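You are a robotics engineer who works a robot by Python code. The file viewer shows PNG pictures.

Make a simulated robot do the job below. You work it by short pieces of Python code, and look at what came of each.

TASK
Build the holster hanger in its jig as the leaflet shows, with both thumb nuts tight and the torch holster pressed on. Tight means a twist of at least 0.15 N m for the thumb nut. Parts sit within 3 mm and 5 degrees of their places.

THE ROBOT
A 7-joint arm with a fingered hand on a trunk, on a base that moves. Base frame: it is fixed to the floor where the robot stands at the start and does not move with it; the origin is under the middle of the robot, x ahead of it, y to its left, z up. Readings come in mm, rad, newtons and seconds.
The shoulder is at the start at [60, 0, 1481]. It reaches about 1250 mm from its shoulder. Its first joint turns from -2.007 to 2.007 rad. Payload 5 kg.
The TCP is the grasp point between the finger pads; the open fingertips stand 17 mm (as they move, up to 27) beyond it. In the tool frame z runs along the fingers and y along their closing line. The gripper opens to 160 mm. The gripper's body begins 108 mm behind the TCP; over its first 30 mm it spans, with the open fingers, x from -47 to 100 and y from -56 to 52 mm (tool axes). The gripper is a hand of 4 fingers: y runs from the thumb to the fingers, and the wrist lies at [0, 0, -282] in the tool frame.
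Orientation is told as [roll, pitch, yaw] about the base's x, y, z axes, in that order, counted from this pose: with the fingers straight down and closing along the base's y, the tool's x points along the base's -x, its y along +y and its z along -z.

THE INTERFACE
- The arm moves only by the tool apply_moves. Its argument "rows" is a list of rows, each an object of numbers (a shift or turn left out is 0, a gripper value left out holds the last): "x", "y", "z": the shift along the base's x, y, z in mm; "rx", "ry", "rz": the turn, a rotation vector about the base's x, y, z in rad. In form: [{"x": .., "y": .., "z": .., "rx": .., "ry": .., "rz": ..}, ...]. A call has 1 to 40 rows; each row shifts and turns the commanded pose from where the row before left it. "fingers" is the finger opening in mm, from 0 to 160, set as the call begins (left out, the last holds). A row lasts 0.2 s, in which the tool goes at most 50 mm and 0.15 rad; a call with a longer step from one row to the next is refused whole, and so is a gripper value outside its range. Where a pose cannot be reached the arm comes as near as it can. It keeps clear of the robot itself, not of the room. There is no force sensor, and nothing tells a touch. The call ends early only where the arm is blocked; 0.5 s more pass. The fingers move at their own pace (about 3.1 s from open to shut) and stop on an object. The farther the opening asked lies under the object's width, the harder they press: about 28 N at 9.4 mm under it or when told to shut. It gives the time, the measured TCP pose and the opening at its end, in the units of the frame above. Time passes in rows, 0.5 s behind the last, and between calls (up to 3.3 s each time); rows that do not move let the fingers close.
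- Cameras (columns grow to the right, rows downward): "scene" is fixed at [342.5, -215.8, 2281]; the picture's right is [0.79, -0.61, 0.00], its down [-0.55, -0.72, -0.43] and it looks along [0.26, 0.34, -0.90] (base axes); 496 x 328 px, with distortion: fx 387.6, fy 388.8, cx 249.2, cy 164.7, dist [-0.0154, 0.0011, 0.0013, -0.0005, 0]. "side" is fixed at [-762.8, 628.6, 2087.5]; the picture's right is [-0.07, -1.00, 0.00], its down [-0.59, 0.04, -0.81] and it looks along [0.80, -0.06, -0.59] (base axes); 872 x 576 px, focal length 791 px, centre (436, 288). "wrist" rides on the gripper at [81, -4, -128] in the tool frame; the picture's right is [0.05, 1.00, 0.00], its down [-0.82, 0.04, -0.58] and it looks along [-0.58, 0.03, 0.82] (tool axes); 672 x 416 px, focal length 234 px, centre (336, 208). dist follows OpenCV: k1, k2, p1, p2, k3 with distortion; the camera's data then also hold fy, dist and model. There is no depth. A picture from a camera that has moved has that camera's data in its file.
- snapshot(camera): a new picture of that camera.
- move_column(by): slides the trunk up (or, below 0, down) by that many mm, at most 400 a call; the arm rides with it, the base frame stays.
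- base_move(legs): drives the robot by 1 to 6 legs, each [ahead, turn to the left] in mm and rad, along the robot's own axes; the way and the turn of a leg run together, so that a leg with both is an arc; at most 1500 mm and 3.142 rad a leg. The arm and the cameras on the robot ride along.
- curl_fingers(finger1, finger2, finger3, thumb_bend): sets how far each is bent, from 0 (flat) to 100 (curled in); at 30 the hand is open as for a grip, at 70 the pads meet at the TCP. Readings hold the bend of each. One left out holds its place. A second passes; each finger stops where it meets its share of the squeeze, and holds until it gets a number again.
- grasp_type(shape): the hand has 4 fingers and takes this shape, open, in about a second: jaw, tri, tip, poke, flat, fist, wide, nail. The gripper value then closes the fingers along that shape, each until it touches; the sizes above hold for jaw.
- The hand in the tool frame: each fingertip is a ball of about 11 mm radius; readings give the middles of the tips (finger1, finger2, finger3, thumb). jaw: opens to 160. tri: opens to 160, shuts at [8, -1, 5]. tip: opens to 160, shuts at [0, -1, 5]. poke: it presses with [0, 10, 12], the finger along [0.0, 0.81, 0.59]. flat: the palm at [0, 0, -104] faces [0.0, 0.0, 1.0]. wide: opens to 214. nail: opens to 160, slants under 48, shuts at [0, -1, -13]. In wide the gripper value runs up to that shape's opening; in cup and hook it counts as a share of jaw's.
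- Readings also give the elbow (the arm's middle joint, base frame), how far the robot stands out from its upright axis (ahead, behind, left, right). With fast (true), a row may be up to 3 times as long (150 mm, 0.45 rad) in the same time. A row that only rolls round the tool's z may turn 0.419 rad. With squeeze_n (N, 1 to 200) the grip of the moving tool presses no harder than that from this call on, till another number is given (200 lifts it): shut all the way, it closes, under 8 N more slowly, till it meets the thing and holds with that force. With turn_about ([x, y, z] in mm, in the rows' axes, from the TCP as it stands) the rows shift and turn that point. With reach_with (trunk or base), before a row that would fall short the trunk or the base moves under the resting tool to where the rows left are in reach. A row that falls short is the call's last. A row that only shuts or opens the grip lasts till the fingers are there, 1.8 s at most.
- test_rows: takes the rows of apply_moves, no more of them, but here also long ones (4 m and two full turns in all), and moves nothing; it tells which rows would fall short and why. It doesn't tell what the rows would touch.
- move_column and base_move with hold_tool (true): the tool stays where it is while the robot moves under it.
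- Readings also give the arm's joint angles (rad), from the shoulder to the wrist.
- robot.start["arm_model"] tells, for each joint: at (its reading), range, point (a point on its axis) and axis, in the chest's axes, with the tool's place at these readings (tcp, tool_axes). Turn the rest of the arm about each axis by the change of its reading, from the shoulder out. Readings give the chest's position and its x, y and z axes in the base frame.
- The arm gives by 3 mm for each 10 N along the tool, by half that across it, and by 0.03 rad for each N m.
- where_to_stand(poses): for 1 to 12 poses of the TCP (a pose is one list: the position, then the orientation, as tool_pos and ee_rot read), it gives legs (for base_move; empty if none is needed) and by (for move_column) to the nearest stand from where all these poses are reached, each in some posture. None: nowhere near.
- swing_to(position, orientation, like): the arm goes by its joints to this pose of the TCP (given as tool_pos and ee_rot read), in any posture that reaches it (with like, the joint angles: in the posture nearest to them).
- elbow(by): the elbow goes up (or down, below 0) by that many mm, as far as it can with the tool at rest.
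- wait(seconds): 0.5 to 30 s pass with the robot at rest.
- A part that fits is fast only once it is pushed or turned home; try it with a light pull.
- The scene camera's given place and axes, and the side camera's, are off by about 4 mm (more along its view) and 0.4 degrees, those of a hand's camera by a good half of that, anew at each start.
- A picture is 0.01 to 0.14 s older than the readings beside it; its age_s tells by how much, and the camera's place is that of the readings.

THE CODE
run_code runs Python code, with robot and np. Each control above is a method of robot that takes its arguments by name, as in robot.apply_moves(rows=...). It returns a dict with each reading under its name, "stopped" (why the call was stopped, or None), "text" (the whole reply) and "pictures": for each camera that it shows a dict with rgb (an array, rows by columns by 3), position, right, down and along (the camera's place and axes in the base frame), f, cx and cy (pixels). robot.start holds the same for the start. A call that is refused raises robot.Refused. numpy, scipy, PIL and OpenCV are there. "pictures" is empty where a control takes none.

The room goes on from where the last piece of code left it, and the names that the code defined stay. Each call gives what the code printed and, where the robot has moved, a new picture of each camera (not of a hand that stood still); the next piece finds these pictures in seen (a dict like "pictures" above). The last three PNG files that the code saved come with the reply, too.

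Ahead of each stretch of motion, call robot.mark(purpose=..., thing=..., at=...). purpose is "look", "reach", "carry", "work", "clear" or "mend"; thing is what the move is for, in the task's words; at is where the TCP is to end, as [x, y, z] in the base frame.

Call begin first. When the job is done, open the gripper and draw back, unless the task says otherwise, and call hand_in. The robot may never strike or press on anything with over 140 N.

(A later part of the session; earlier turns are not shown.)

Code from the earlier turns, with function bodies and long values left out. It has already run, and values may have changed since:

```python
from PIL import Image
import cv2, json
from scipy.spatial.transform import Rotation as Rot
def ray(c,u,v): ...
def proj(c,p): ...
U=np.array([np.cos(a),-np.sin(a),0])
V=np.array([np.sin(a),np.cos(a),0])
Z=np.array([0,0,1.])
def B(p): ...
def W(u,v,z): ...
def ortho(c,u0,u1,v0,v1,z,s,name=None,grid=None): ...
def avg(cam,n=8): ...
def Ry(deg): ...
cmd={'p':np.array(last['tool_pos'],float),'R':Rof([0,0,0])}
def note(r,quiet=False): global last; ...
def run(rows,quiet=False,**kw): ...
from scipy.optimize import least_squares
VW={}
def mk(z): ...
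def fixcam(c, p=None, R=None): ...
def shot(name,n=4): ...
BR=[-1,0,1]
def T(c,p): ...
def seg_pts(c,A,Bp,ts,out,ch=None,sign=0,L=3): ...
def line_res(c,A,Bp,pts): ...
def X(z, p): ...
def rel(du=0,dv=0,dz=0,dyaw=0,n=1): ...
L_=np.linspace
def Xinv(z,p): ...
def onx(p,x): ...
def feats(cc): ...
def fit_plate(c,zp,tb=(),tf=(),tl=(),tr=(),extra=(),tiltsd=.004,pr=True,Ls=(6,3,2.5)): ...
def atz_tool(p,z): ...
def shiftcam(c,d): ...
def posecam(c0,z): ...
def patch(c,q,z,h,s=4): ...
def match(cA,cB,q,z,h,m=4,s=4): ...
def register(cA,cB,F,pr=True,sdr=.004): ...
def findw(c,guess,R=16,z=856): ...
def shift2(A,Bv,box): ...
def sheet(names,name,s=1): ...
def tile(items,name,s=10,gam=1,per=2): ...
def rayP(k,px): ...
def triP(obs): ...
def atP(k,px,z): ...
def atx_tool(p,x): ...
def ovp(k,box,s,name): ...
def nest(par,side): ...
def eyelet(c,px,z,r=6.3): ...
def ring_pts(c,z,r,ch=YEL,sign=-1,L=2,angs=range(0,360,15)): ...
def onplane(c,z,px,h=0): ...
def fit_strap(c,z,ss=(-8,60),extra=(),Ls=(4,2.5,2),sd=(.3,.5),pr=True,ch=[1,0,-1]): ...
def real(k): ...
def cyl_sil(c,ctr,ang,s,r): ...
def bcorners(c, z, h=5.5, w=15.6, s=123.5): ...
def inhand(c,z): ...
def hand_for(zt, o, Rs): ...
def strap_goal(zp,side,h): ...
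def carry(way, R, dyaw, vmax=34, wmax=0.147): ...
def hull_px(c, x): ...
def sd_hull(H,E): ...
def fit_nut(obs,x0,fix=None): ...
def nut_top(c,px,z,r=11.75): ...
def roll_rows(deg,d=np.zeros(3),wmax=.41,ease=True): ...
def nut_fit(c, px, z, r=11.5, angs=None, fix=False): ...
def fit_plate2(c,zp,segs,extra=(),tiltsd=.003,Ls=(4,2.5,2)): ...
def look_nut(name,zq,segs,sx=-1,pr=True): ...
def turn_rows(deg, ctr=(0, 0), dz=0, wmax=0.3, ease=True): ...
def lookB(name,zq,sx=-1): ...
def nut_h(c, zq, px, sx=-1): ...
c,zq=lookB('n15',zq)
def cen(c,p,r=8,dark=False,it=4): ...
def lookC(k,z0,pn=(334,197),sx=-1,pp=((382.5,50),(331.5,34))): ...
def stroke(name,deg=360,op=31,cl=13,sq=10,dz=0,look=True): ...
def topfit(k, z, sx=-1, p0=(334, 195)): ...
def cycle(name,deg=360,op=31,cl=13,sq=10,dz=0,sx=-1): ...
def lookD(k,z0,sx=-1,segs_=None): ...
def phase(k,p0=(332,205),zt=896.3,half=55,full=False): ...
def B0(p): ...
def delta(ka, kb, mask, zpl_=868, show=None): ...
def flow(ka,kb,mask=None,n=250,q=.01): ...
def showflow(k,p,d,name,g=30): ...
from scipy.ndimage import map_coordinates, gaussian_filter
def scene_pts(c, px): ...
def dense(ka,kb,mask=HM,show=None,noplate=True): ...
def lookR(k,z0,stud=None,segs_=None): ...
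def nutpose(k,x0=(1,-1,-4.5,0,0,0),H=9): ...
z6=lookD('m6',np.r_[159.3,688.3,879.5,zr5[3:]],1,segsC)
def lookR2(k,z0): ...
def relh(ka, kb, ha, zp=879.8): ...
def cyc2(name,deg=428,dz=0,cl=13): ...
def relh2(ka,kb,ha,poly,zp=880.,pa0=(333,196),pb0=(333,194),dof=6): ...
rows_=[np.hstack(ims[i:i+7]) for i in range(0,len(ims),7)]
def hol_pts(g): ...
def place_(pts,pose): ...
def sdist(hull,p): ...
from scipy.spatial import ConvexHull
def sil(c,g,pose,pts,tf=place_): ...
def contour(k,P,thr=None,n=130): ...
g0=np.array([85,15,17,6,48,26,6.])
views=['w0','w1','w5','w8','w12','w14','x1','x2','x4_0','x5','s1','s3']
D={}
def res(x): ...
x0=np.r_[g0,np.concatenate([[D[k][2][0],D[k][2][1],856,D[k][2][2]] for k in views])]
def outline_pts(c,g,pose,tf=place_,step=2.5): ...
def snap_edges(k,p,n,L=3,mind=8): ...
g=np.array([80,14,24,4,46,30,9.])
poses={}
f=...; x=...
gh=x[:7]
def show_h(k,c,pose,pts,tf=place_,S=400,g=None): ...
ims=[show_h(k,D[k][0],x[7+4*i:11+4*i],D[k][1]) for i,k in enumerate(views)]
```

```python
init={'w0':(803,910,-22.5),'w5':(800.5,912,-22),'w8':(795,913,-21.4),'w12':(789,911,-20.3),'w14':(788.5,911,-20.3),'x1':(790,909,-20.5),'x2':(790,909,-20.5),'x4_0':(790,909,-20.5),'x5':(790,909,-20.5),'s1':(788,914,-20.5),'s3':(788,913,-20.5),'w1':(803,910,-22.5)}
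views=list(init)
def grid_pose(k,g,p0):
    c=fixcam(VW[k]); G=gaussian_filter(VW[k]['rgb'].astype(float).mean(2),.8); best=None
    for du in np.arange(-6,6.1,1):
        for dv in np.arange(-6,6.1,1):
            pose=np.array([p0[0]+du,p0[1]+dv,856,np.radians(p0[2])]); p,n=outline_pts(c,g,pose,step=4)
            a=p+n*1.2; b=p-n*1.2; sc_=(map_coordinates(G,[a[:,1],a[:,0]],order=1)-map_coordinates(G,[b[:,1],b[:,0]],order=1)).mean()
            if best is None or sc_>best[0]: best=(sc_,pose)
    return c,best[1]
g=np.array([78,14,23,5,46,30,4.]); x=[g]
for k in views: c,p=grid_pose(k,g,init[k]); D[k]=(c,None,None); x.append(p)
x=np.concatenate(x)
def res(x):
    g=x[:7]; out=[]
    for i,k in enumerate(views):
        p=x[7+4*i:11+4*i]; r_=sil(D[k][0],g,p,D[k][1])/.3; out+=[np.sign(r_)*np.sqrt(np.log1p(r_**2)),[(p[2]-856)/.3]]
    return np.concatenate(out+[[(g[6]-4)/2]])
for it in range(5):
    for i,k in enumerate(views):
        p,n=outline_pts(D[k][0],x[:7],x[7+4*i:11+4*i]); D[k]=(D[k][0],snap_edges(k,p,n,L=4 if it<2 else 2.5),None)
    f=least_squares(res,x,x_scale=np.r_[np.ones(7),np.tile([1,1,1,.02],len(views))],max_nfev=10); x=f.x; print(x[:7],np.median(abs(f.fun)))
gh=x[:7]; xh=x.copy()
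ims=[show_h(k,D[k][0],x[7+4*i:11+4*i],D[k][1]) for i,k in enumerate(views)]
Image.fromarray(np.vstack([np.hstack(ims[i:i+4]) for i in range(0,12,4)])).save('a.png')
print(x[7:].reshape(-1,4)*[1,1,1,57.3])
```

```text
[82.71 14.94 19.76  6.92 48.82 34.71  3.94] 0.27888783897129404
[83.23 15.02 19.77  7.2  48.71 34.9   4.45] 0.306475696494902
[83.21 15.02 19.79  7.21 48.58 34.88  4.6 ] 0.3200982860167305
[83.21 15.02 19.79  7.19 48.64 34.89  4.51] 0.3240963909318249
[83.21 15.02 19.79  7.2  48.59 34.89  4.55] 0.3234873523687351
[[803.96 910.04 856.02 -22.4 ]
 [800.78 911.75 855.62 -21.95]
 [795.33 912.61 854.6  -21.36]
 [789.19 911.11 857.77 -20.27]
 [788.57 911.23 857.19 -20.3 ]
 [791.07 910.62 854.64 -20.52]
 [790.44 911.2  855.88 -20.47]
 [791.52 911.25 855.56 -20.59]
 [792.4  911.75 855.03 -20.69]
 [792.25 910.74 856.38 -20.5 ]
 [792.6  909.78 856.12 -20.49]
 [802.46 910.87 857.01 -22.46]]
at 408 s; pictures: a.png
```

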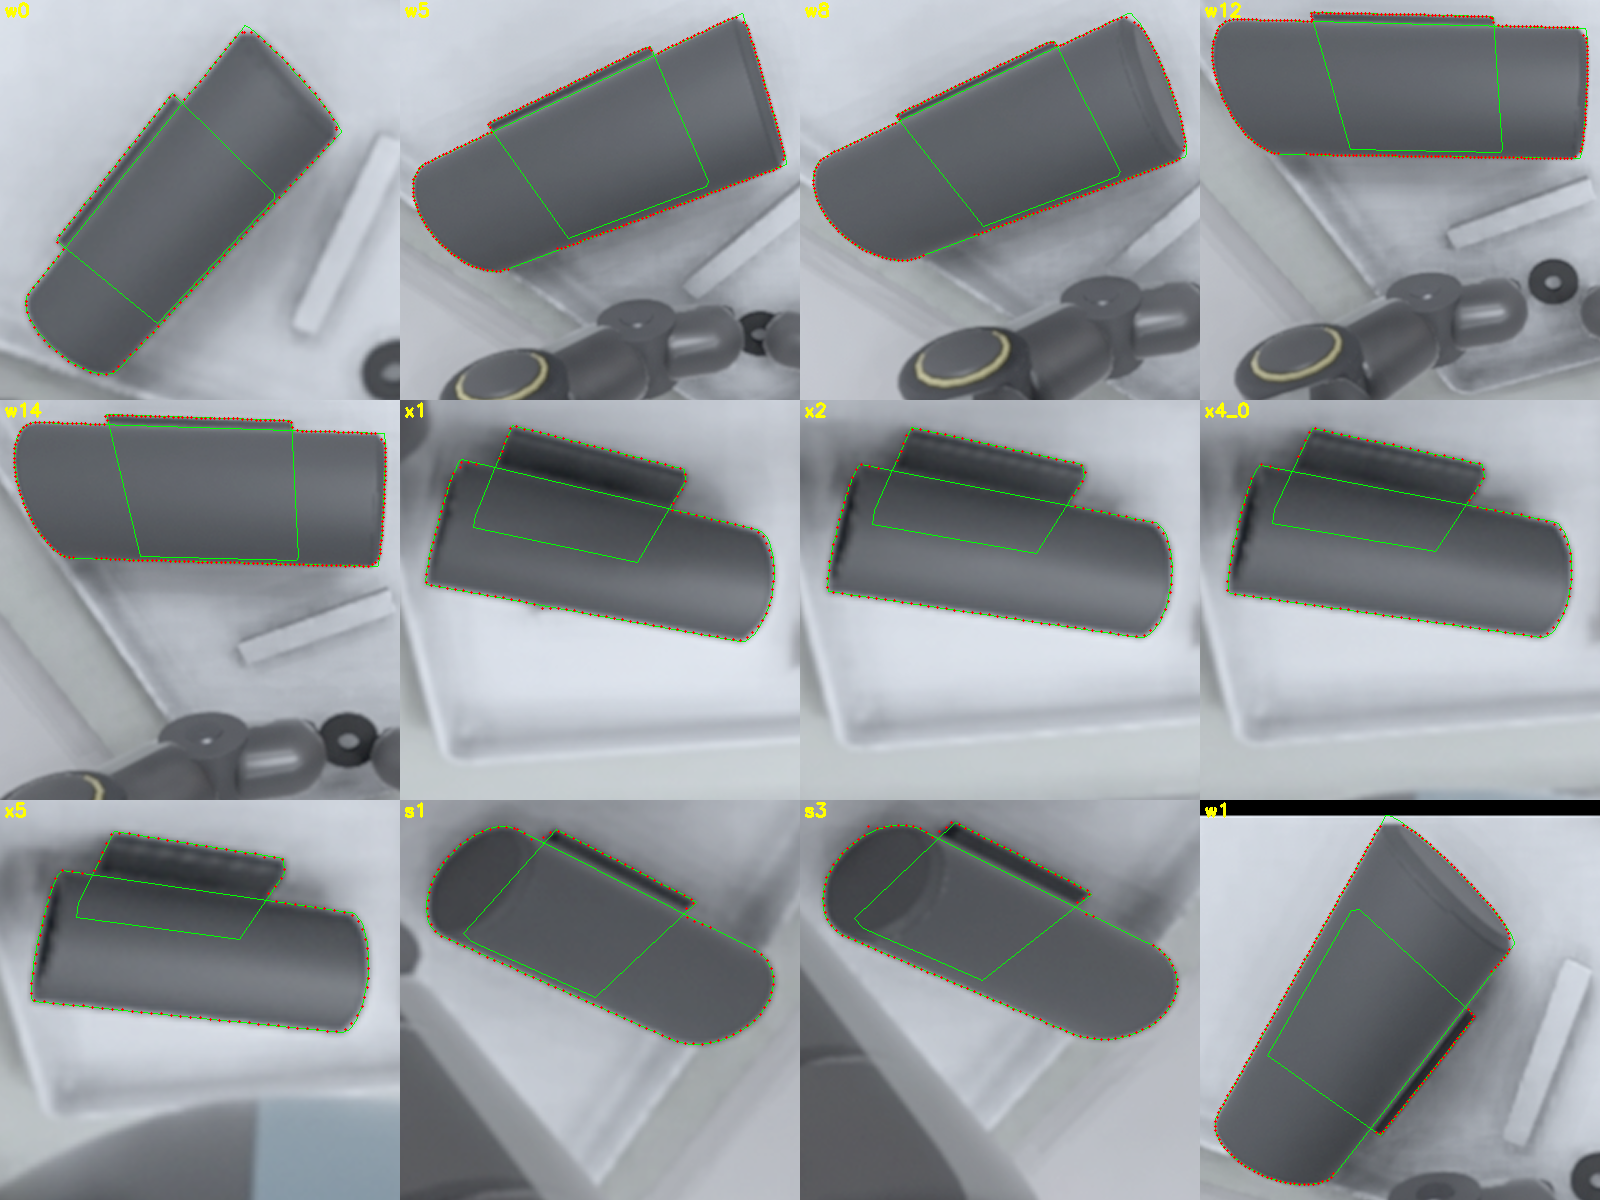

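```python
sc=shiftcam(avg('scene',10),(-11.5,-10.5,0)); VW['sc_h']=sc
G=gaussian_filter(sc['rgb'].astype(float).mean(2),.5); best=None
for du in np.arange(-10,10.1,1.5):
  for dv in np.arange(-10,10.1,1.5):
    for hd in(-26,-23,-20,-17):
        pose=np.array([791+du,907+dv,856,np.radians(hd)]); 
        H=[proj(sc,place_(P,pose)) for P in hol_pts(gh)]; h=H[0][ConvexHull(H[0]).vertices]; h2=np.vstack([h,h[:1]]); s=np.r_[0,np.cumsum(np.linalg.norm(np.diff(h2,axis=0),axis=1))]; ss=np.arange(0,s[-1],1.5)
        p=np.stack([np.interp(ss,s,h2[:,0]),np.interp(ss,s,h2[:,1])],1); t=np.roll(p,-1,0)-np.roll(p,1,0); n=np.stack([t[:,1],-t[:,0]],1); n/=np.linalg.norm(n,axis=1)[:,None]; n*=np.sign(((p-h.mean(0))*n).sum(1))[:,None]
        a=p+n; b=p-n; v=(map_coordinates(G,[a[:,1],a[:,0]],order=1)-map_coordinates(G,[b[:,1],b[:,0]],order=1)).mean()
        if best is None or v>best[0]: best=(v,pose)
ph=best[1]; print(ph[:3],np.degrees(ph[3]))
Image.fromarray(ortho(sc,700,930,820,1040,868,4,grid=10)).save('a.png')
```

```text
[782.5 909.  856. ] -23.0
at 408 s; pictures: a.png
```

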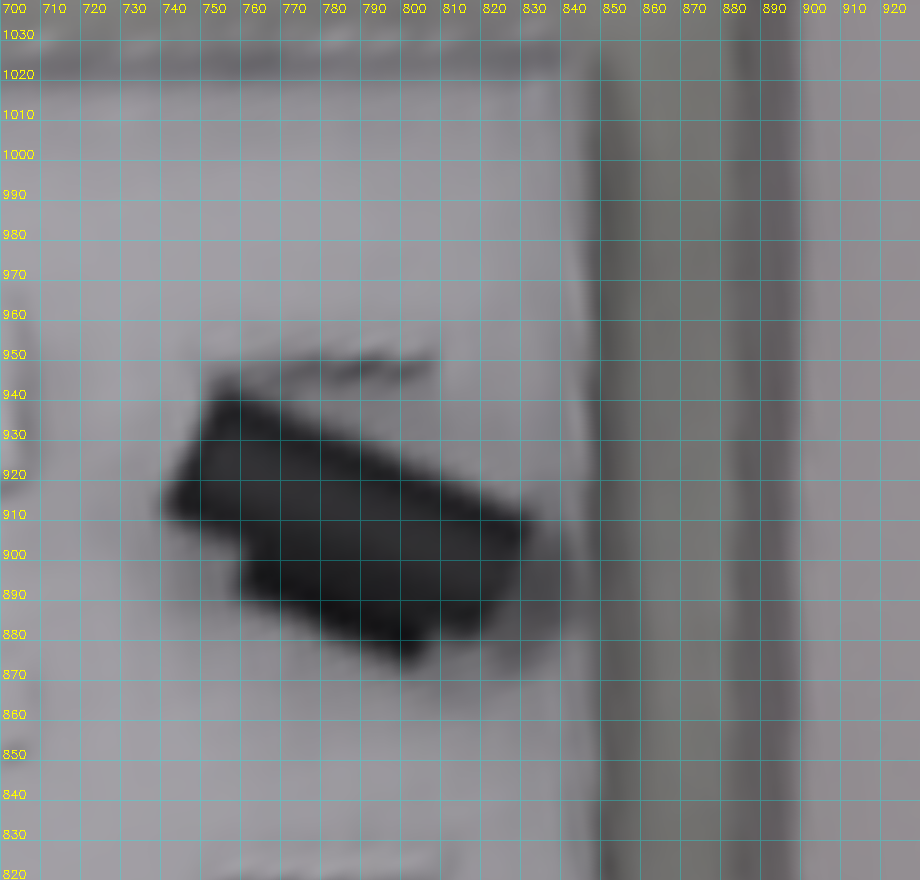

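```python
robot.mark(purpose='reach',thing='torch holster',at=[float(x) for x in W(791,906,880.5)])
r=run(rel(dz=6)+rel(dz=14)+rel(dz=18)+rel(4,0,12),quiet=True)
r=note(robot.grasp_type(shape='jaw'))
p=B(cmd['p']); R=Ry(-113)
rows=carry([(W(330,705,985),22),(W(600,805,990),85),(W(791,906,985),121),(W(791,906,928),121)],R,121,vmax=44)
print(len(rows)); t=robot.test_rows(rows=rows); print(t['text'][:100])
r=run(rows,fingers=46); print(r['fingertips'])
c=shot('h0',8)
Image.fromarray(c['rgb'].astype(np.uint8)).resize((1344,832),Image.BICUBIC).save('a.png')
```

```text
t 410.5 stop None | B [249.83 679.38 936.4 ] yawB 125.9 err [ 1.12 -1.65  0.4 ] mrad [ 3.38 -1.25 -1.11] grip 159.7 q [-1.585, 0.784, -0.876, 2.204, 1.059, 0.667, 2.122]
21
every row is in reach
fingertips at the last pose, as now bent (base frame): [[1276.0, -105.0, 922.0
t 415.1 stop None | B [791.37 904.1  926.2 ] yawB -113.1 err [ 0.37 -1.9  -1.8 ] mrad [-0.92  0.39 -1.78] grip 47.5 q [-0.227, 0.876, -0.438, 1.632, 0.497, 0.745, -0.363]
[[30.3, 34.1, 5.7], [-0.5, 32.9, 5.9], [-30.2, 33.4, 6.2], [-0.2, -35.6, 3.5]]
at 415 s; pictures: scene, wrist, side, a.png
```

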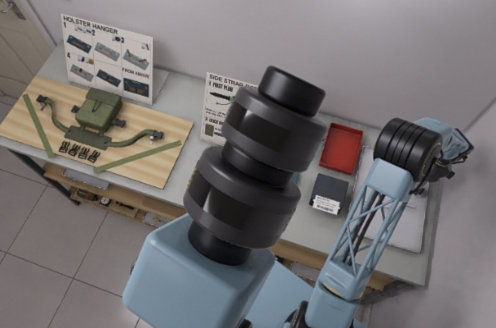

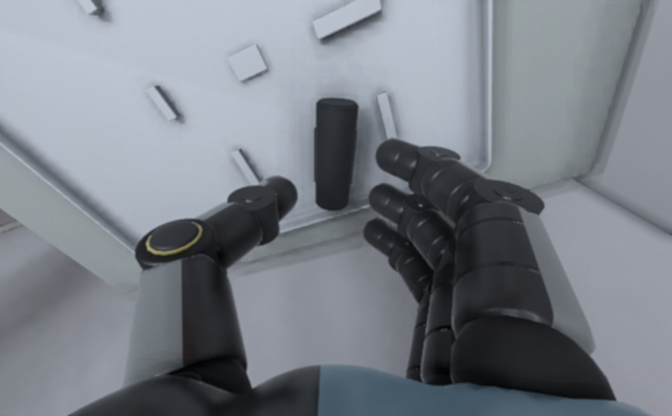

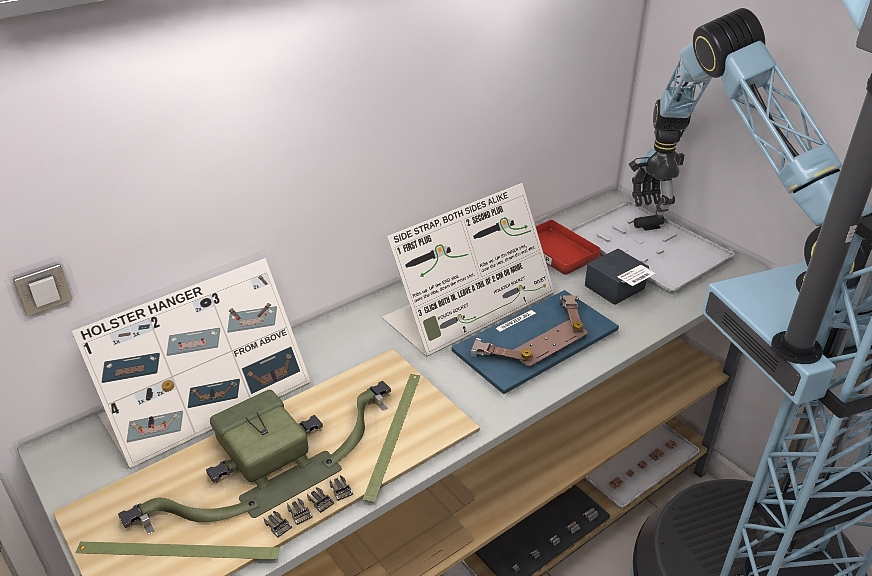

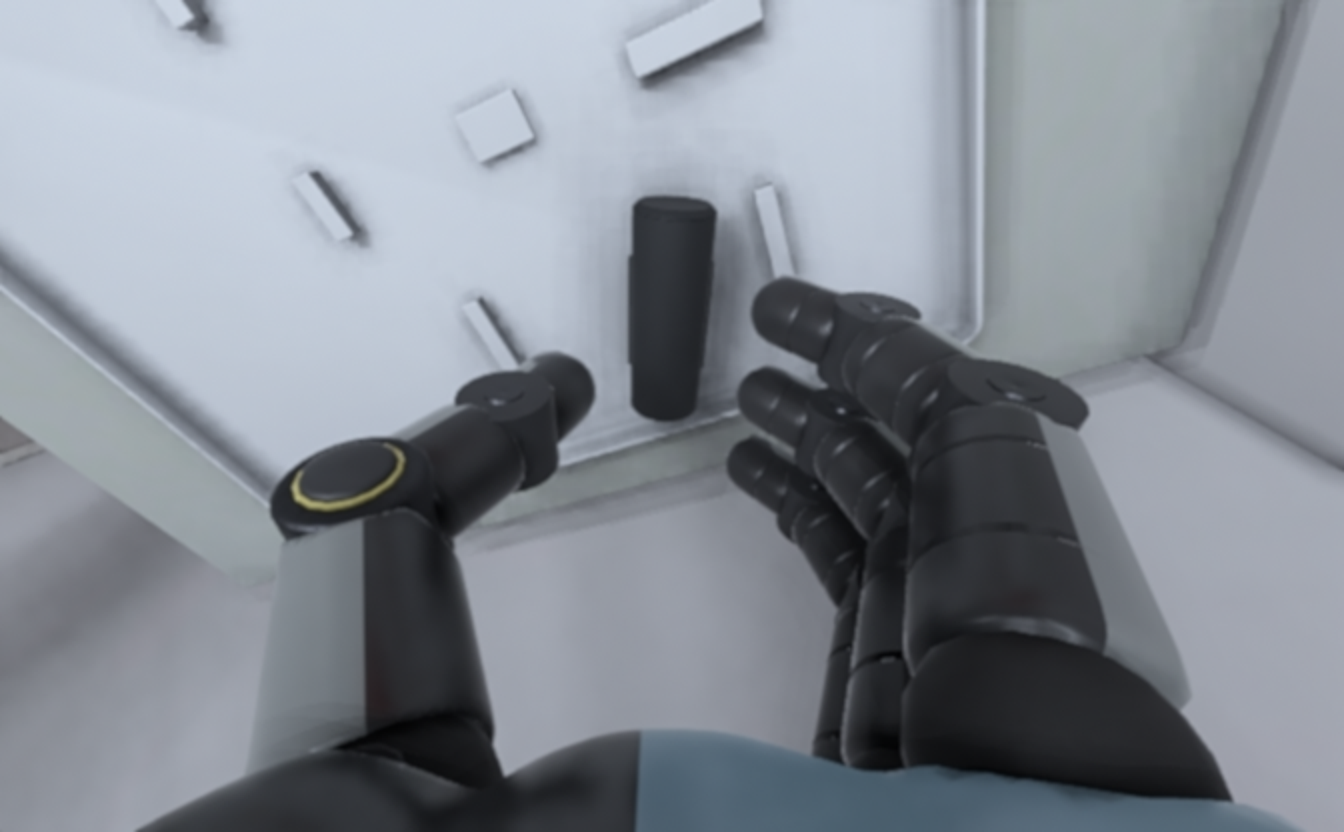

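```python
def fit_h(k,pose,Ls=(5,3,2,2),zsd=1.5):
    c=fixcam(VW[k]); pose=np.array(pose,float); z0=pose[2]
    for L in Ls:
        p,n=outline_pts(c,gh,pose,step=2); e=snap_edges(k,p,n,L=L)
        f=least_squares(lambda x:np.r_[sil(c,gh,x,e)/.3,(x[2]-z0)/zsd*3],pose,loss='cauchy',x_scale=[1,1,1,.02]); pose=f.x
    print(k,pose[:3],np.degrees(pose[3]).round(2),len(e),'med %.2f'%(np.median(abs(f.fun))*.3)); return c,pose,e
c,pg=grid_pose('h0',gh,(785,908,-23)); c,ph,e=fit_h('h0',pg)
ctr=place_(np.array([[gh[3],0,gh[2]]]),ph)[0]; print(B(ctr),T(c,ctr))
Image.fromarray(show_h('h0',c,ph,e,S=700)).save('a.png')
Image.fromarray(ortho(c,730,880,850,990,868,5,grid=10)).save('b.png')
```

```text
h0 [783.09 908.83 856.8 ] -23.13 141 med 0.19
[789.71 906.   876.59] [ 1.2  -0.49 51.41]
at 415 s; pictures: a.png, b.png
```

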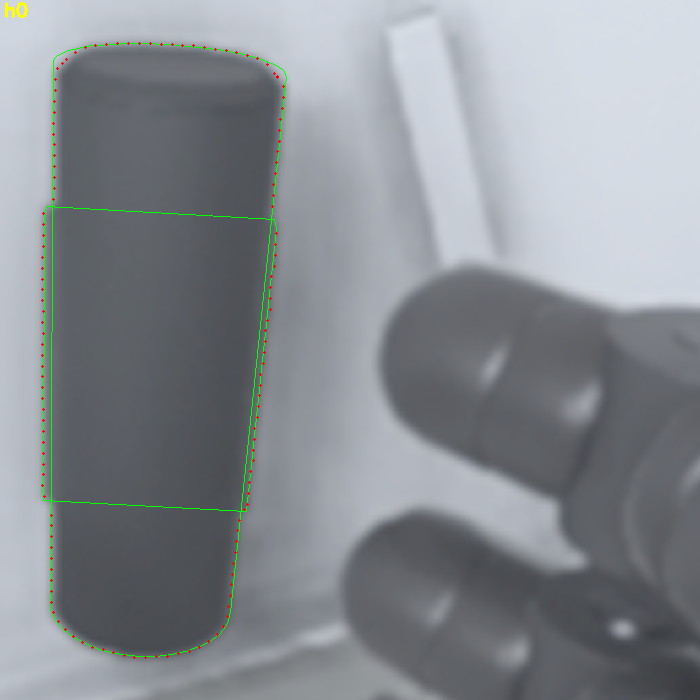

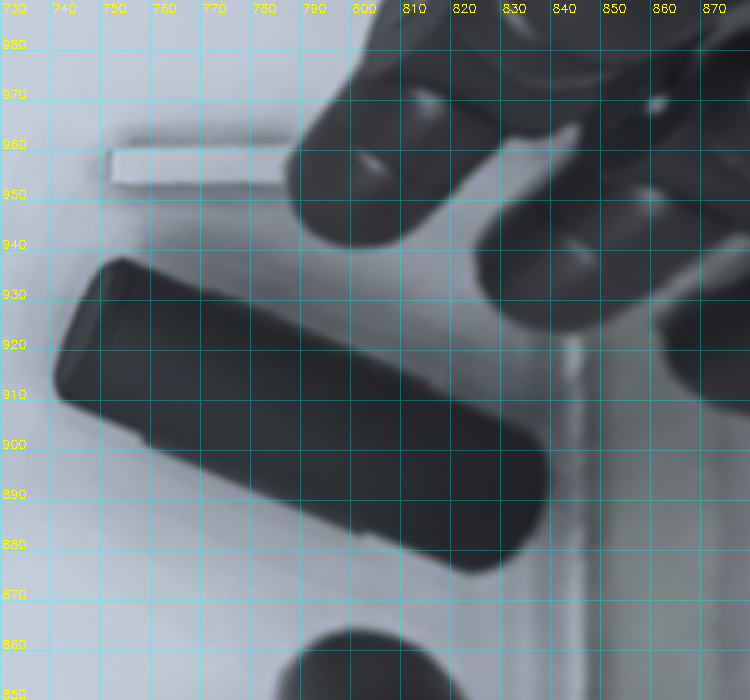

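```python
R=Ry(-113.1); tg=ctr-R@np.array([-2,-1,5.]); print(B(tg))
d=B(tg-cmd['p'])
r=run(rel(d[0]*.5,d[1]*.5,d[2]*.25)+rel(d[0]*.5,d[1]*.5,d[2]*.33)+rel(dz=d[2]*.25)+rel(dz=d[2]*.12)+rel(dz=d[2]*.05),fingers=41)
shot('h1',5); c,p1,e=fit_h('h1',ph); q=T(c,place_(np.array([[gh[3],0,gh[2]]]),p1)[0]); print(q)
if abs(q[1]+1)<2.5 and abs(q[2]-5)<2.5:
    r=run([{}]+sum([rel(dz=x) for x in(.3,1.5,5,9,12,8)],[]),fingers=18,squeeze_n=22); print(r['fingertips'],r['bend'])
    c=shot('h2',8)
    tile([('h1',(270,80,420,270)),('h2',(270,80,420,270))],'b.png',s=5,per=2,gam=.6)
```

```text
[788.26 907.7  881.59]
t 416.5 stop None | B [789.58 905.91 880.3 ] yawB -113.1 err [ 1.32 -1.79 -1.29] mrad [ 0.92 -0.39 -1.78] grip 41.2 q [-0.216, 0.941, -0.417, 1.621, 0.534, 0.695, -0.386]
h1 [782.56 909.04 855.73] -23.13 132 med 0.11
[-1.43 -1.01  6.07]
t 419.0 stop None | B [789.56 907.13 916.  ] yawB -113.1 err [ 1.3  -0.57 -1.39] mrad [ 0.92 -0.39 -1.78] grip 28.2 q [-0.229, 0.89, -0.435, 1.627, 0.508, 0.737, -0.367]
[[30.1, 22.6, 6.4], [0.2, 22.8, 5.9], [-29.1, 23.0, 6.4], [0.0, -24.7, 3.1]] [64.0, 64.0, 64.0, 63.0]
at 419 s; pictures: scene, wrist, side, b.png
```

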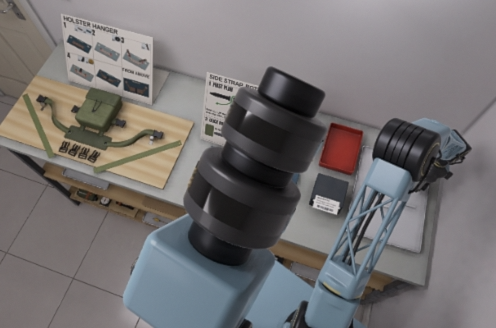

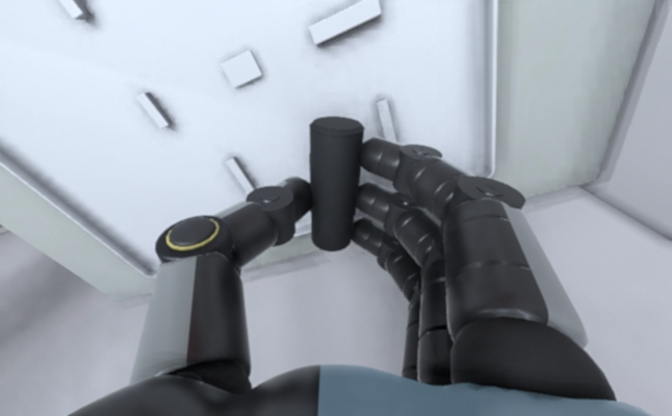

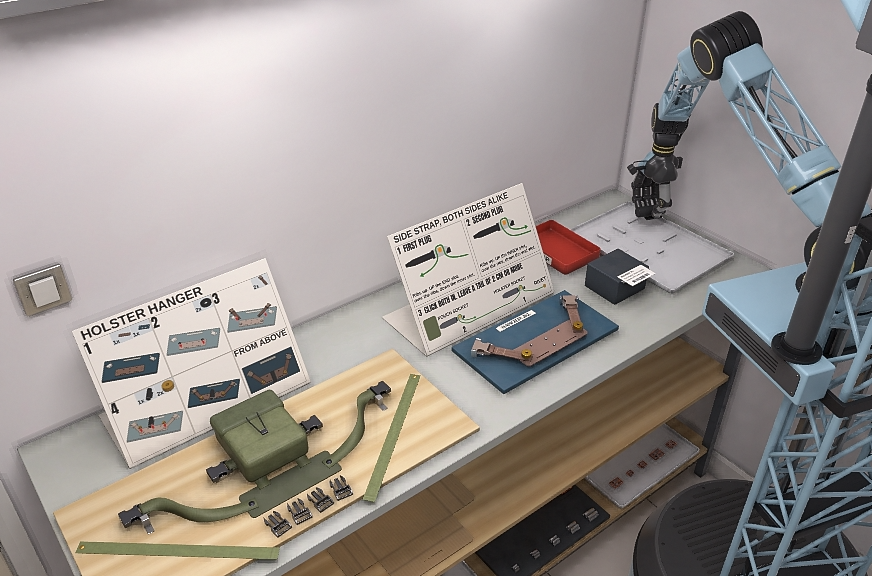

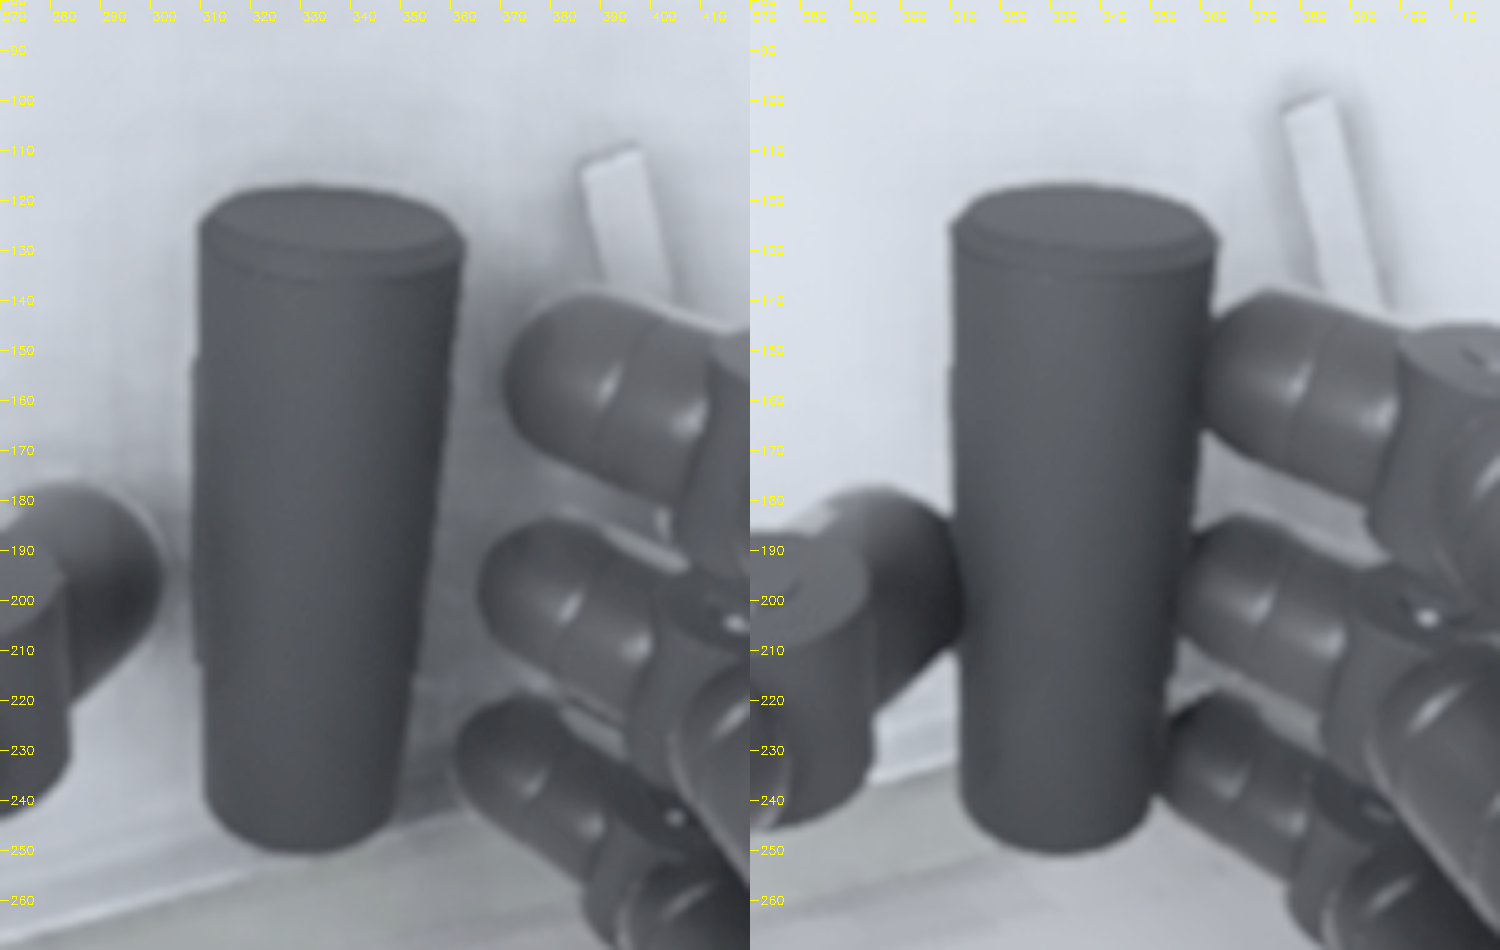

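```python
def inh_tf(c):
    # pose: base centre (underside) in tool axes, and small turns about the tool's axes
    def tf(P,x):
        q=np.stack([-(P[:,0]-gh[3]),P[:,1],-P[:,2]],1); q=Rot.from_rotvec(x[3:6]).apply(q-[0,0,-gh[2]])+[0,0,-gh[2]]+x[:3]
        return c['P']+q@c['Rm'].T
    return tf
def fit_in(k,x=(-1.4,-1,25.9,0,0,0),Ls=(3,2,1.5,1.5),show=None):
    c=fixcam(VW[k]); tf=inh_tf(c); x=np.array(x,float)
    for L in Ls:
        p,n=outline_pts(c,gh,x,tf,step=1.2); e=snap_edges(k,p,n,L=L,mind=12)
        f=least_squares(lambda y:np.r_[sil(c,gh,y,e,tf)/.25,y[3]/.1,(y[2]-25.9)/1.],x,loss='cauchy',x_scale=[1,1,1,.05,.02,.02]); x=f.x
    b=T(c,tf(np.array([[gh[3],0,0.]]),x)[0]); print(k,'axis pt',x[:3]-[0,0,gh[2]],'turn deg',np.degrees(x[3:]),'base centre',b,len(e),'med %.2f'%(np.median(abs(f.fun))*.25))
    if show: Image.fromarray(show_h(k,c,x,e,tf,S=900)).save(show)
    return x,b
fit_in('h1'); xi,bi=fit_in('h2',show='a.png')
robot.mark(purpose='carry',thing='torch holster',at=[float(x) for x in W(159.5,686.5,906)])
p=B(cmd['p']); R=Ry(-.5); tg=W(159.5,688,922)-R@np.array([bi[0],bi[1],0])
rows=carry([(W(p[0],p[1],992),0),(W(560,780,995),45),(W(330,690,985),95),(tg+W(0,0,50),112.6),(tg,112.6)],R,112.6,vmax=38)
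print(len(rows),B(tg)); t=robot.test_rows(rows=rows); print(t['text'][:60])
r=run(rows); print(r['fingertips'])
c=shot('h3',10)
Image.fromarray(c['rgb'].astype(np.uint8)).resize((1344,832),Image.BICUBIC).save('b.png')
```

```text
h1 axis pt [-1.46 -0.95  6.25] turn deg [ 0.82 -0.33  0.08] base centre [-1.57 -1.23 26.04] 201 med 0.10
h2 axis pt [-1.23 -0.26  6.11] turn deg [-1.41 -0.63 -0.36] base centre [-1.45  0.23 25.89] 170 med 0.11
24 [159.71 686.55 922.  ]
every row is in reach
fingertips at the last pose, as now be
t 424.3 stop None | B [161.4  684.34 922.  ] yawB -0.4 err [ 1.69 -2.21  0.  ] mrad [3.01 0.98 1.73] grip 28.0 q [-1.002, 0.642, -0.014, 2.066, 0.017, 0.431, -0.911]
[[30.1, 22.6, 6.4], [0.2, 22.8, 5.9], [-29.1, 23.0, 6.4], [0.0, -24.7, 3.1]]
at 424 s; pictures: scene, wrist, side, a.png, b.png
```

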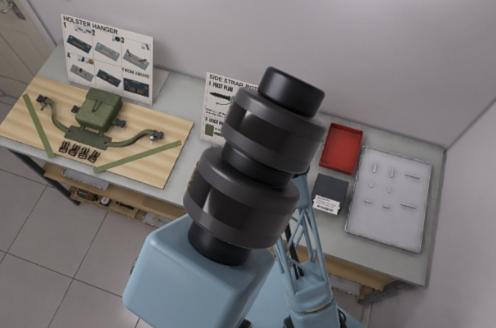

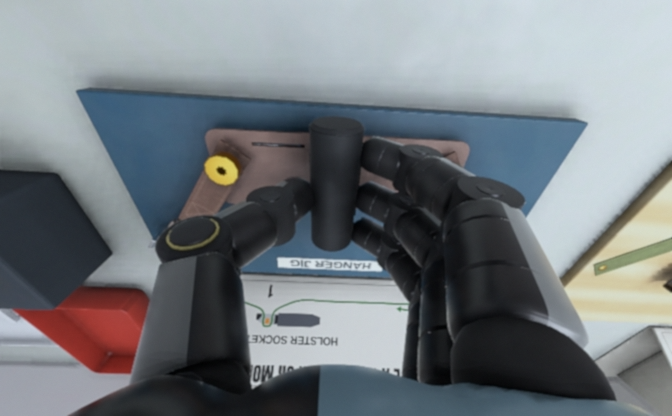

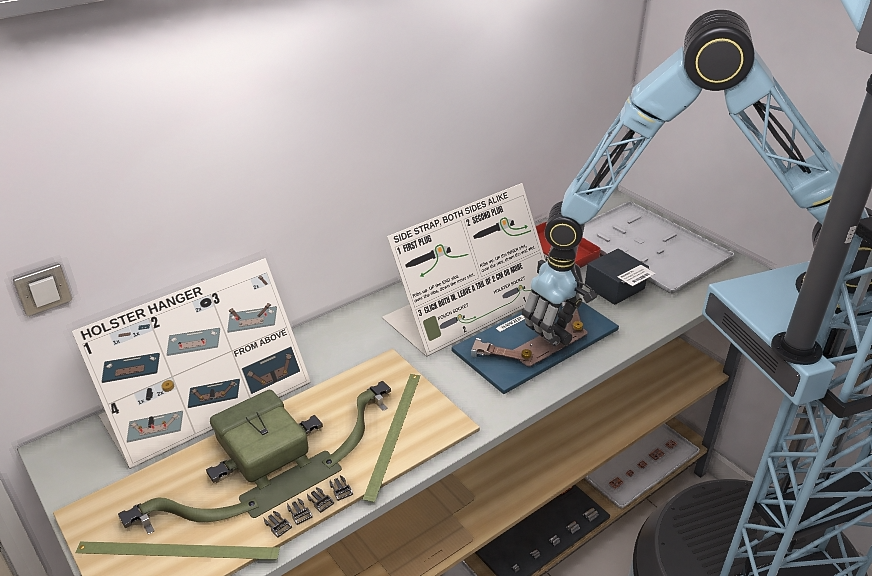

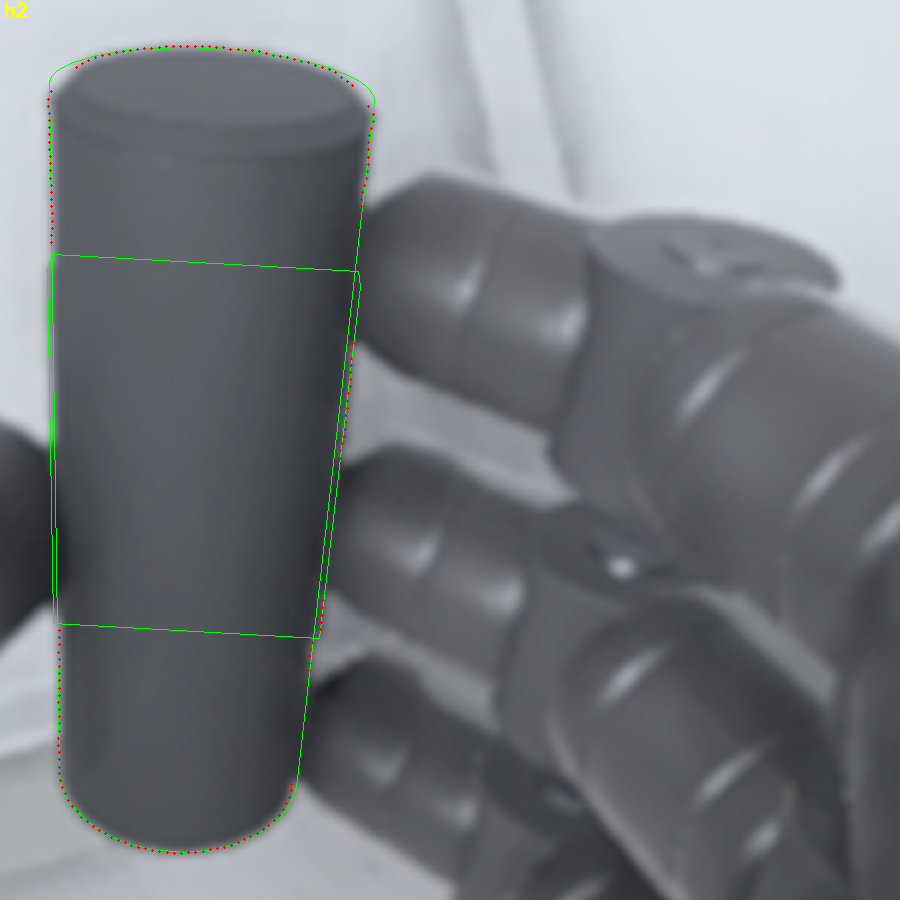

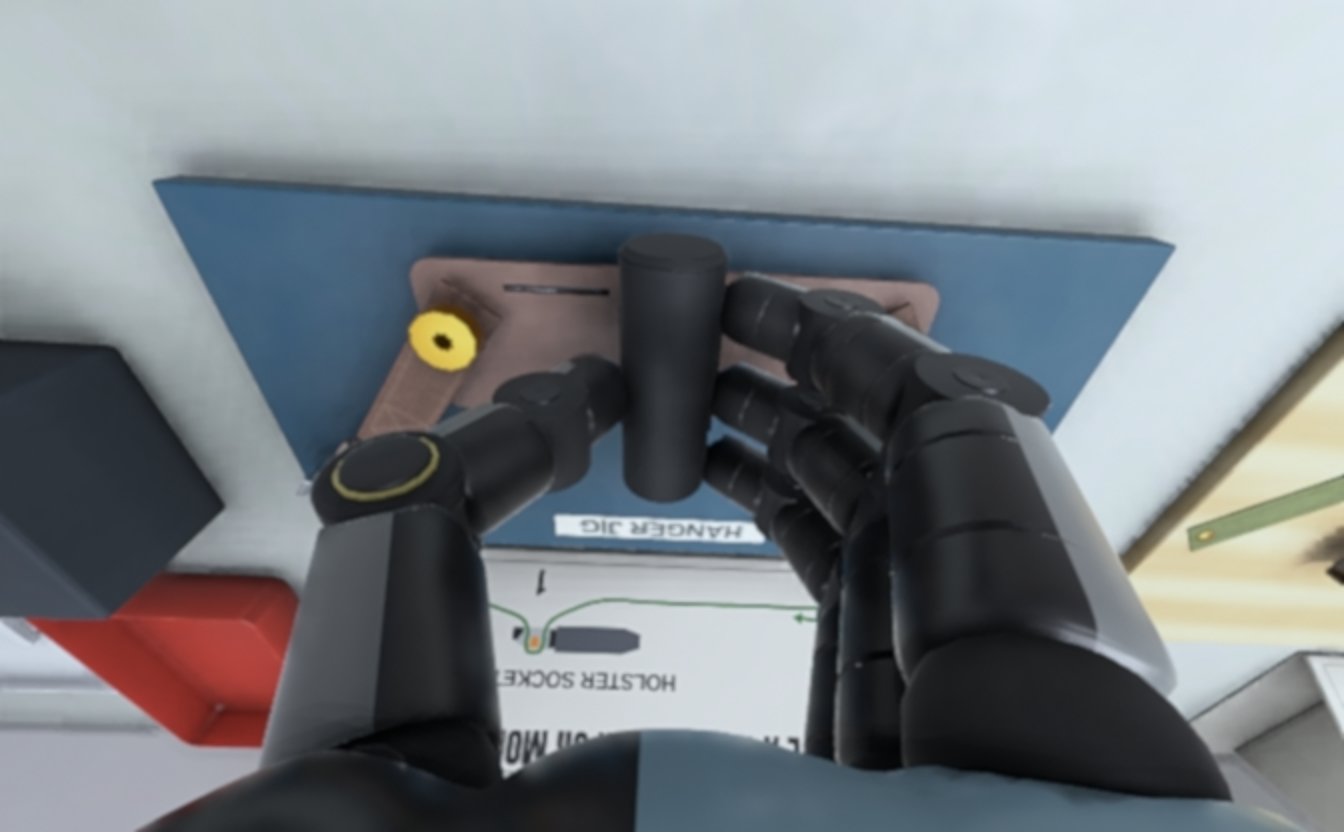

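```python
def onplate(c,z,p,h=0):
    o,d=ray(c,*p); a=Xinv(z,o); b=Xinv(z,o+d)-a; return a+b*(h-a[2])/b[2]
def slot(k,z,sx,u=(36,68),v0=-22):
    c=fixcam(VW[k]); G=gaussian_filter(VW[k]['rgb'].astype(float).mean(2),.5)
    vs=[]
    for uu in np.linspace(u[0],u[1],7):
        t=np.arange(v0-4,v0+4,.05); p=proj(c,[X(z,(sx*uu,a,0)) for a in t]); g=map_coordinates(G,[p[:,1],p[:,0]],order=3); w=np.clip(np.median(g)-g-.4*(np.median(g)-g.min()),0,None); vs.append((w@t)/w.sum())
    vm=np.median(vs); t=np.arange(18,80,.05); p=proj(c,[X(z,(sx*a,vm,0)) for a in t]); g=map_coordinates(G,[p[:,1],p[:,0]],order=3); d=np.gradient(g)
    print(k,'slot v',np.round(vs,1),'ends',t[:500][d[:500].argmin()].round(1),t[700:][d[700:].argmax()].round(1))
z15=lookC('n15',zq); slot('n15',z15,-1,(36,60)); slot('m6',z6,1,(36,60))
c=fixcam(VW['h3'])
segsH=[((22,-32.5,0),(92,-32.5,0),(0,-1,0),14),((-92,-32.5,0),(-52,-32.5,0),(0,-1,0),10),((100,-25,0),(100,-17,0),(1,0,0),5),((-100,-25,0),(-100,-12,0),(-1,0,0),5),((70,32.5,0),(78,32.5,0),(0,1,0),3)]
z0=np.r_[158.5,689.5,880,0,0,np.radians(-.5)]
hole=cen(c,(221,170.5),7,True)
zh=fit_plate2(c,z0,segsH,extra=[((84.7,-7.6,16.2),hole)],Ls=(5,3,2),tiltsd=.002); print(proj(c,X(zh,(84.7,-7.6,16.2)))-hole); slot('h3',zh,1,(36,60))
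print('snap centre in tool',T(c,X(zh,(0,0,0)))); xi,bi=fit_in('h3',xi)
im=cv2.resize((255*(c['rgb']/255.)**.7).astype(np.uint8)[105:225,190:490],None,fx=5.5,fy=5.5,interpolation=cv2.INTER_CUBIC)
for h in(0,):
    q=(proj(c,[X(zh,(a,b,h)) for a,b in((-100,-32.5),(100,-32.5),(100,32.5),(-100,32.5))])-[190,105]+.5)*5.5; cv2.polylines(im,[q.astype(np.int32)],True,(0,255,0),1)
Image.fromarray(im).save('a.png')
```

```text
plate [158.57 687.8  880.36] [-0.37, 0.03, -0.98] cost 28.9 46
n15 hole [332.48 196.85] nut top [-84.69  -7.66  20.48] stud top in tool [ 0.15 -0.69 13.05] pin [308.3 118.9]
n15 slot v [-22.1 -22.2 -22.2 -22.3 -22.6 -22.2 -22.3] ends 26.0 64.9
m6 slot v [-23.1 -23.2 -23.3 -23.3 -23.3 -23.2 -23.2] ends 26.4 65.2
plate [156.62 689.84 877.11] [0.04, -0.01, -0.24] cost 30.1 41
[[ 1.1  -0.93]]
h3 slot v [-22.2 -22.2 -22.2 -22.8 -23.1 -22.3 -22.4] ends 26.7 66.0
snap centre in tool [-3.2   3.12 44.89]
h3 axis pt [-2.51 -0.35  6.37] turn deg [-2.54  1.25 -0.31] base centre [-2.07  0.53 26.14] 95 med 0.10
at 424 s; pictures: a.png
```

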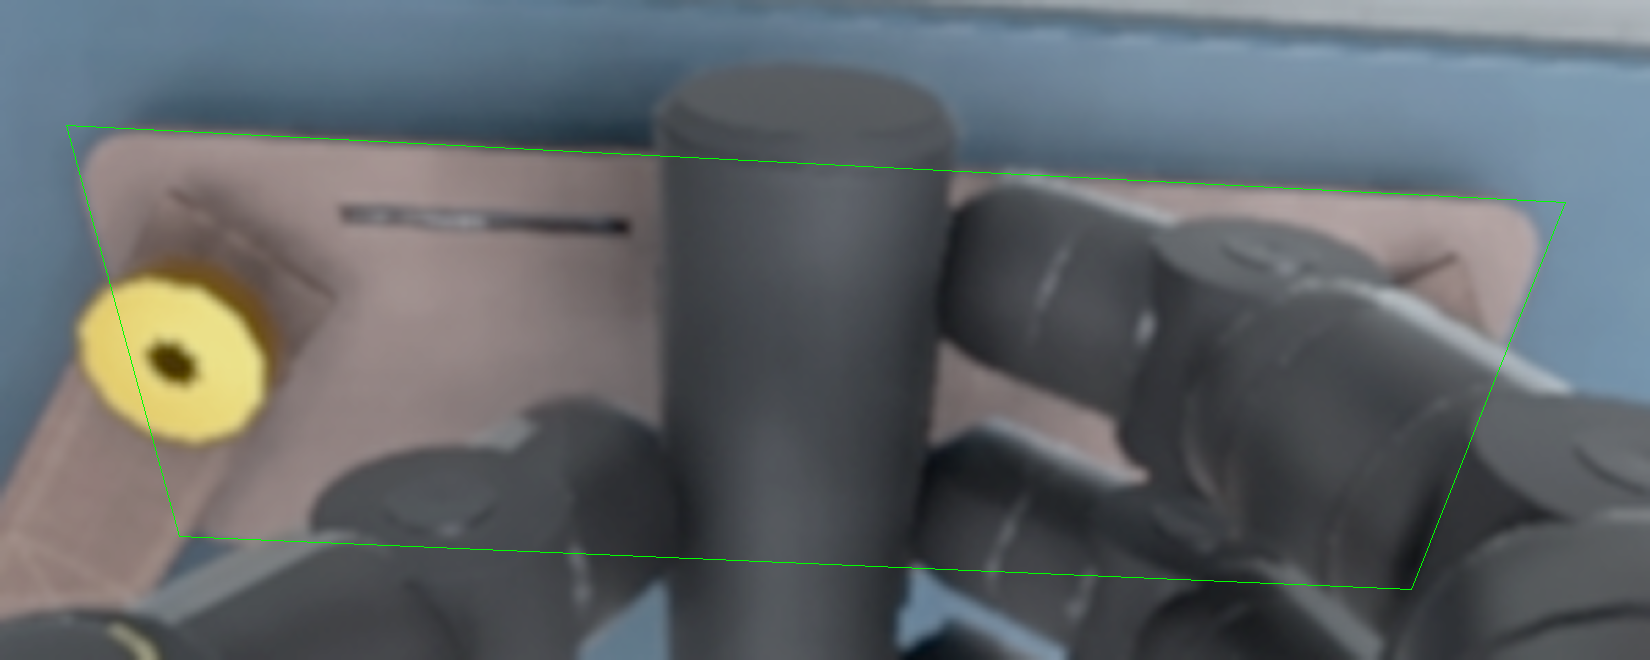

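```python
def slot_px(k,z,sx=1):
    c=fixcam(VW[k]); G=gaussian_filter(VW[k]['rgb'].astype(float).mean(2),.5); out=[]
    for uu in(29,32,35,38,41,62):
        t=np.arange(-27,-18,.05); p=proj(c,[X(z,(sx*uu,a,0)) for a in t]); g=map_coordinates(G,[p[:,1],p[:,0]],order=3); w=np.clip(np.median(g)-g-.4*(np.median(g)-g.min()),0,None); out.append((w@p)/w.sum())
    t=np.arange(20,72,.05); p=proj(c,[X(z,(sx*a,-22.7,0)) for a in t]); g=map_coordinates(G,[p[:,1],p[:,0]],order=3); d=np.gradient(g)
    return np.array(out),p[60+d[60:220].argmin()],p[830+d[830:].argmax()]
def fitH(k,z0,back=True):
    c=fixcam(VW[k]); z=np.array(z0,float)
    sg=[((22,-32.5,-3),(88,-32.5,-3),(0,-1,0),14),((-88,-32.5,-3),(-52,-32.5,-3),(0,-1,0),10),((100,-22,0),(100,-19,0),(1,0,0),3),((-100,-22,0),(-100,-12,0),(-1,0,0),5)]+([((86,32.5,0),(90,32.5,0),(0,1,0),3)] if back else [])
    for L in(4,2.5,2):
        M=[seg_pts(c,X(z,a),X(z,b),L_(0,1,n),X(z,o)-X(z,(0,0,0)),ch=BR,sign=1,L=L) for a,b,o,n in sg]
        sl,e0,e1=slot_px(k,z); hole=cen(c,proj(c,X(z,(84.7,-7.6,16.1)))[0],7,True)
        def res(z):
            out=[line_res(c,X(z,a),X(z,b),m)/(.5 if i<2 else .3) for i,((a,b,o,n),m) in enumerate(zip(sg,M)) if len(m)]
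            out+=[line_res(c,X(z,(20,-22.7,0)),X(z,(70,-22.7,0)),sl)/.3,[(proj(c,X(z,(26.2,-22.7,0)))[0]-e0)[0]/.3,(proj(c,X(z,(65.05,-22.7,0)))[0]-e1)[0]/.3],(proj(c,X(z,(84.7,-7.6,16.1)))[0]-hole)/.2,z[3:5]/.002]
            return np.concatenate(out)
        f=least_squares(res,z,loss='soft_l1'); z=f.x
    print(k,'plate',z[:3],np.degrees(z[3:]),'cost %.1f'%f.cost); print(f.fun.round(1).tolist()); print('snap centre in tool',T(c,X(z,(0,0,0))),'plate v axis in tool',c['Rm'].T@(X(z,(0,1,0))-X(z,(0,0,0)))*57.3); return z
zh=fitH('h3',np.r_[156.8,689.5,879,0,0,np.radians(-.3)])
xi2,bi2=fit_in('h3',(-1.23,-.26,25.9,-.025,-.011,-.006),Ls=(1.5,1.2),show='a.png')
tile([('h2',(295,105,375,260)),('h3',(295,105,375,260))],'b.png',s=7,per=2,gam=.6)
```

```text
h3 plate [156.9  690.53 877.43] [ 0.03  0.1  -0.27] cost 17.2
[0.9, 1.0, -0.1, -0.9, -0.7, -0.7, -0.6, -0.5, -0.7, -0.9, -0.4, -0.5, -0.7, -0.7, -0.2, 0.1, -0.4, -0.2, 0.1, -0.3, -0.0, -0.3, -0.2, -0.4, -1.4, -1.1, -1.4, 0.1, -0.2, 0.2, -0.0, -0.6, 0.9, -2.3, -0.4, 1.8, 1.0, 1.1, 0.9, 1.3, 1.8, 0.2, 2.7, 4.3, -0.5, 0.2, 0.9]
snap centre in tool [-3.9   2.85 44.58] plate v axis in tool [-57.3    0.2    0.05]
h3 axis pt [-2.5  -0.35  6.37] turn deg [-2.52  1.26 -0.31] base centre [-2.07  0.51 26.14] 95 med 0.09
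at 424 s; pictures: a.png, b.png
```

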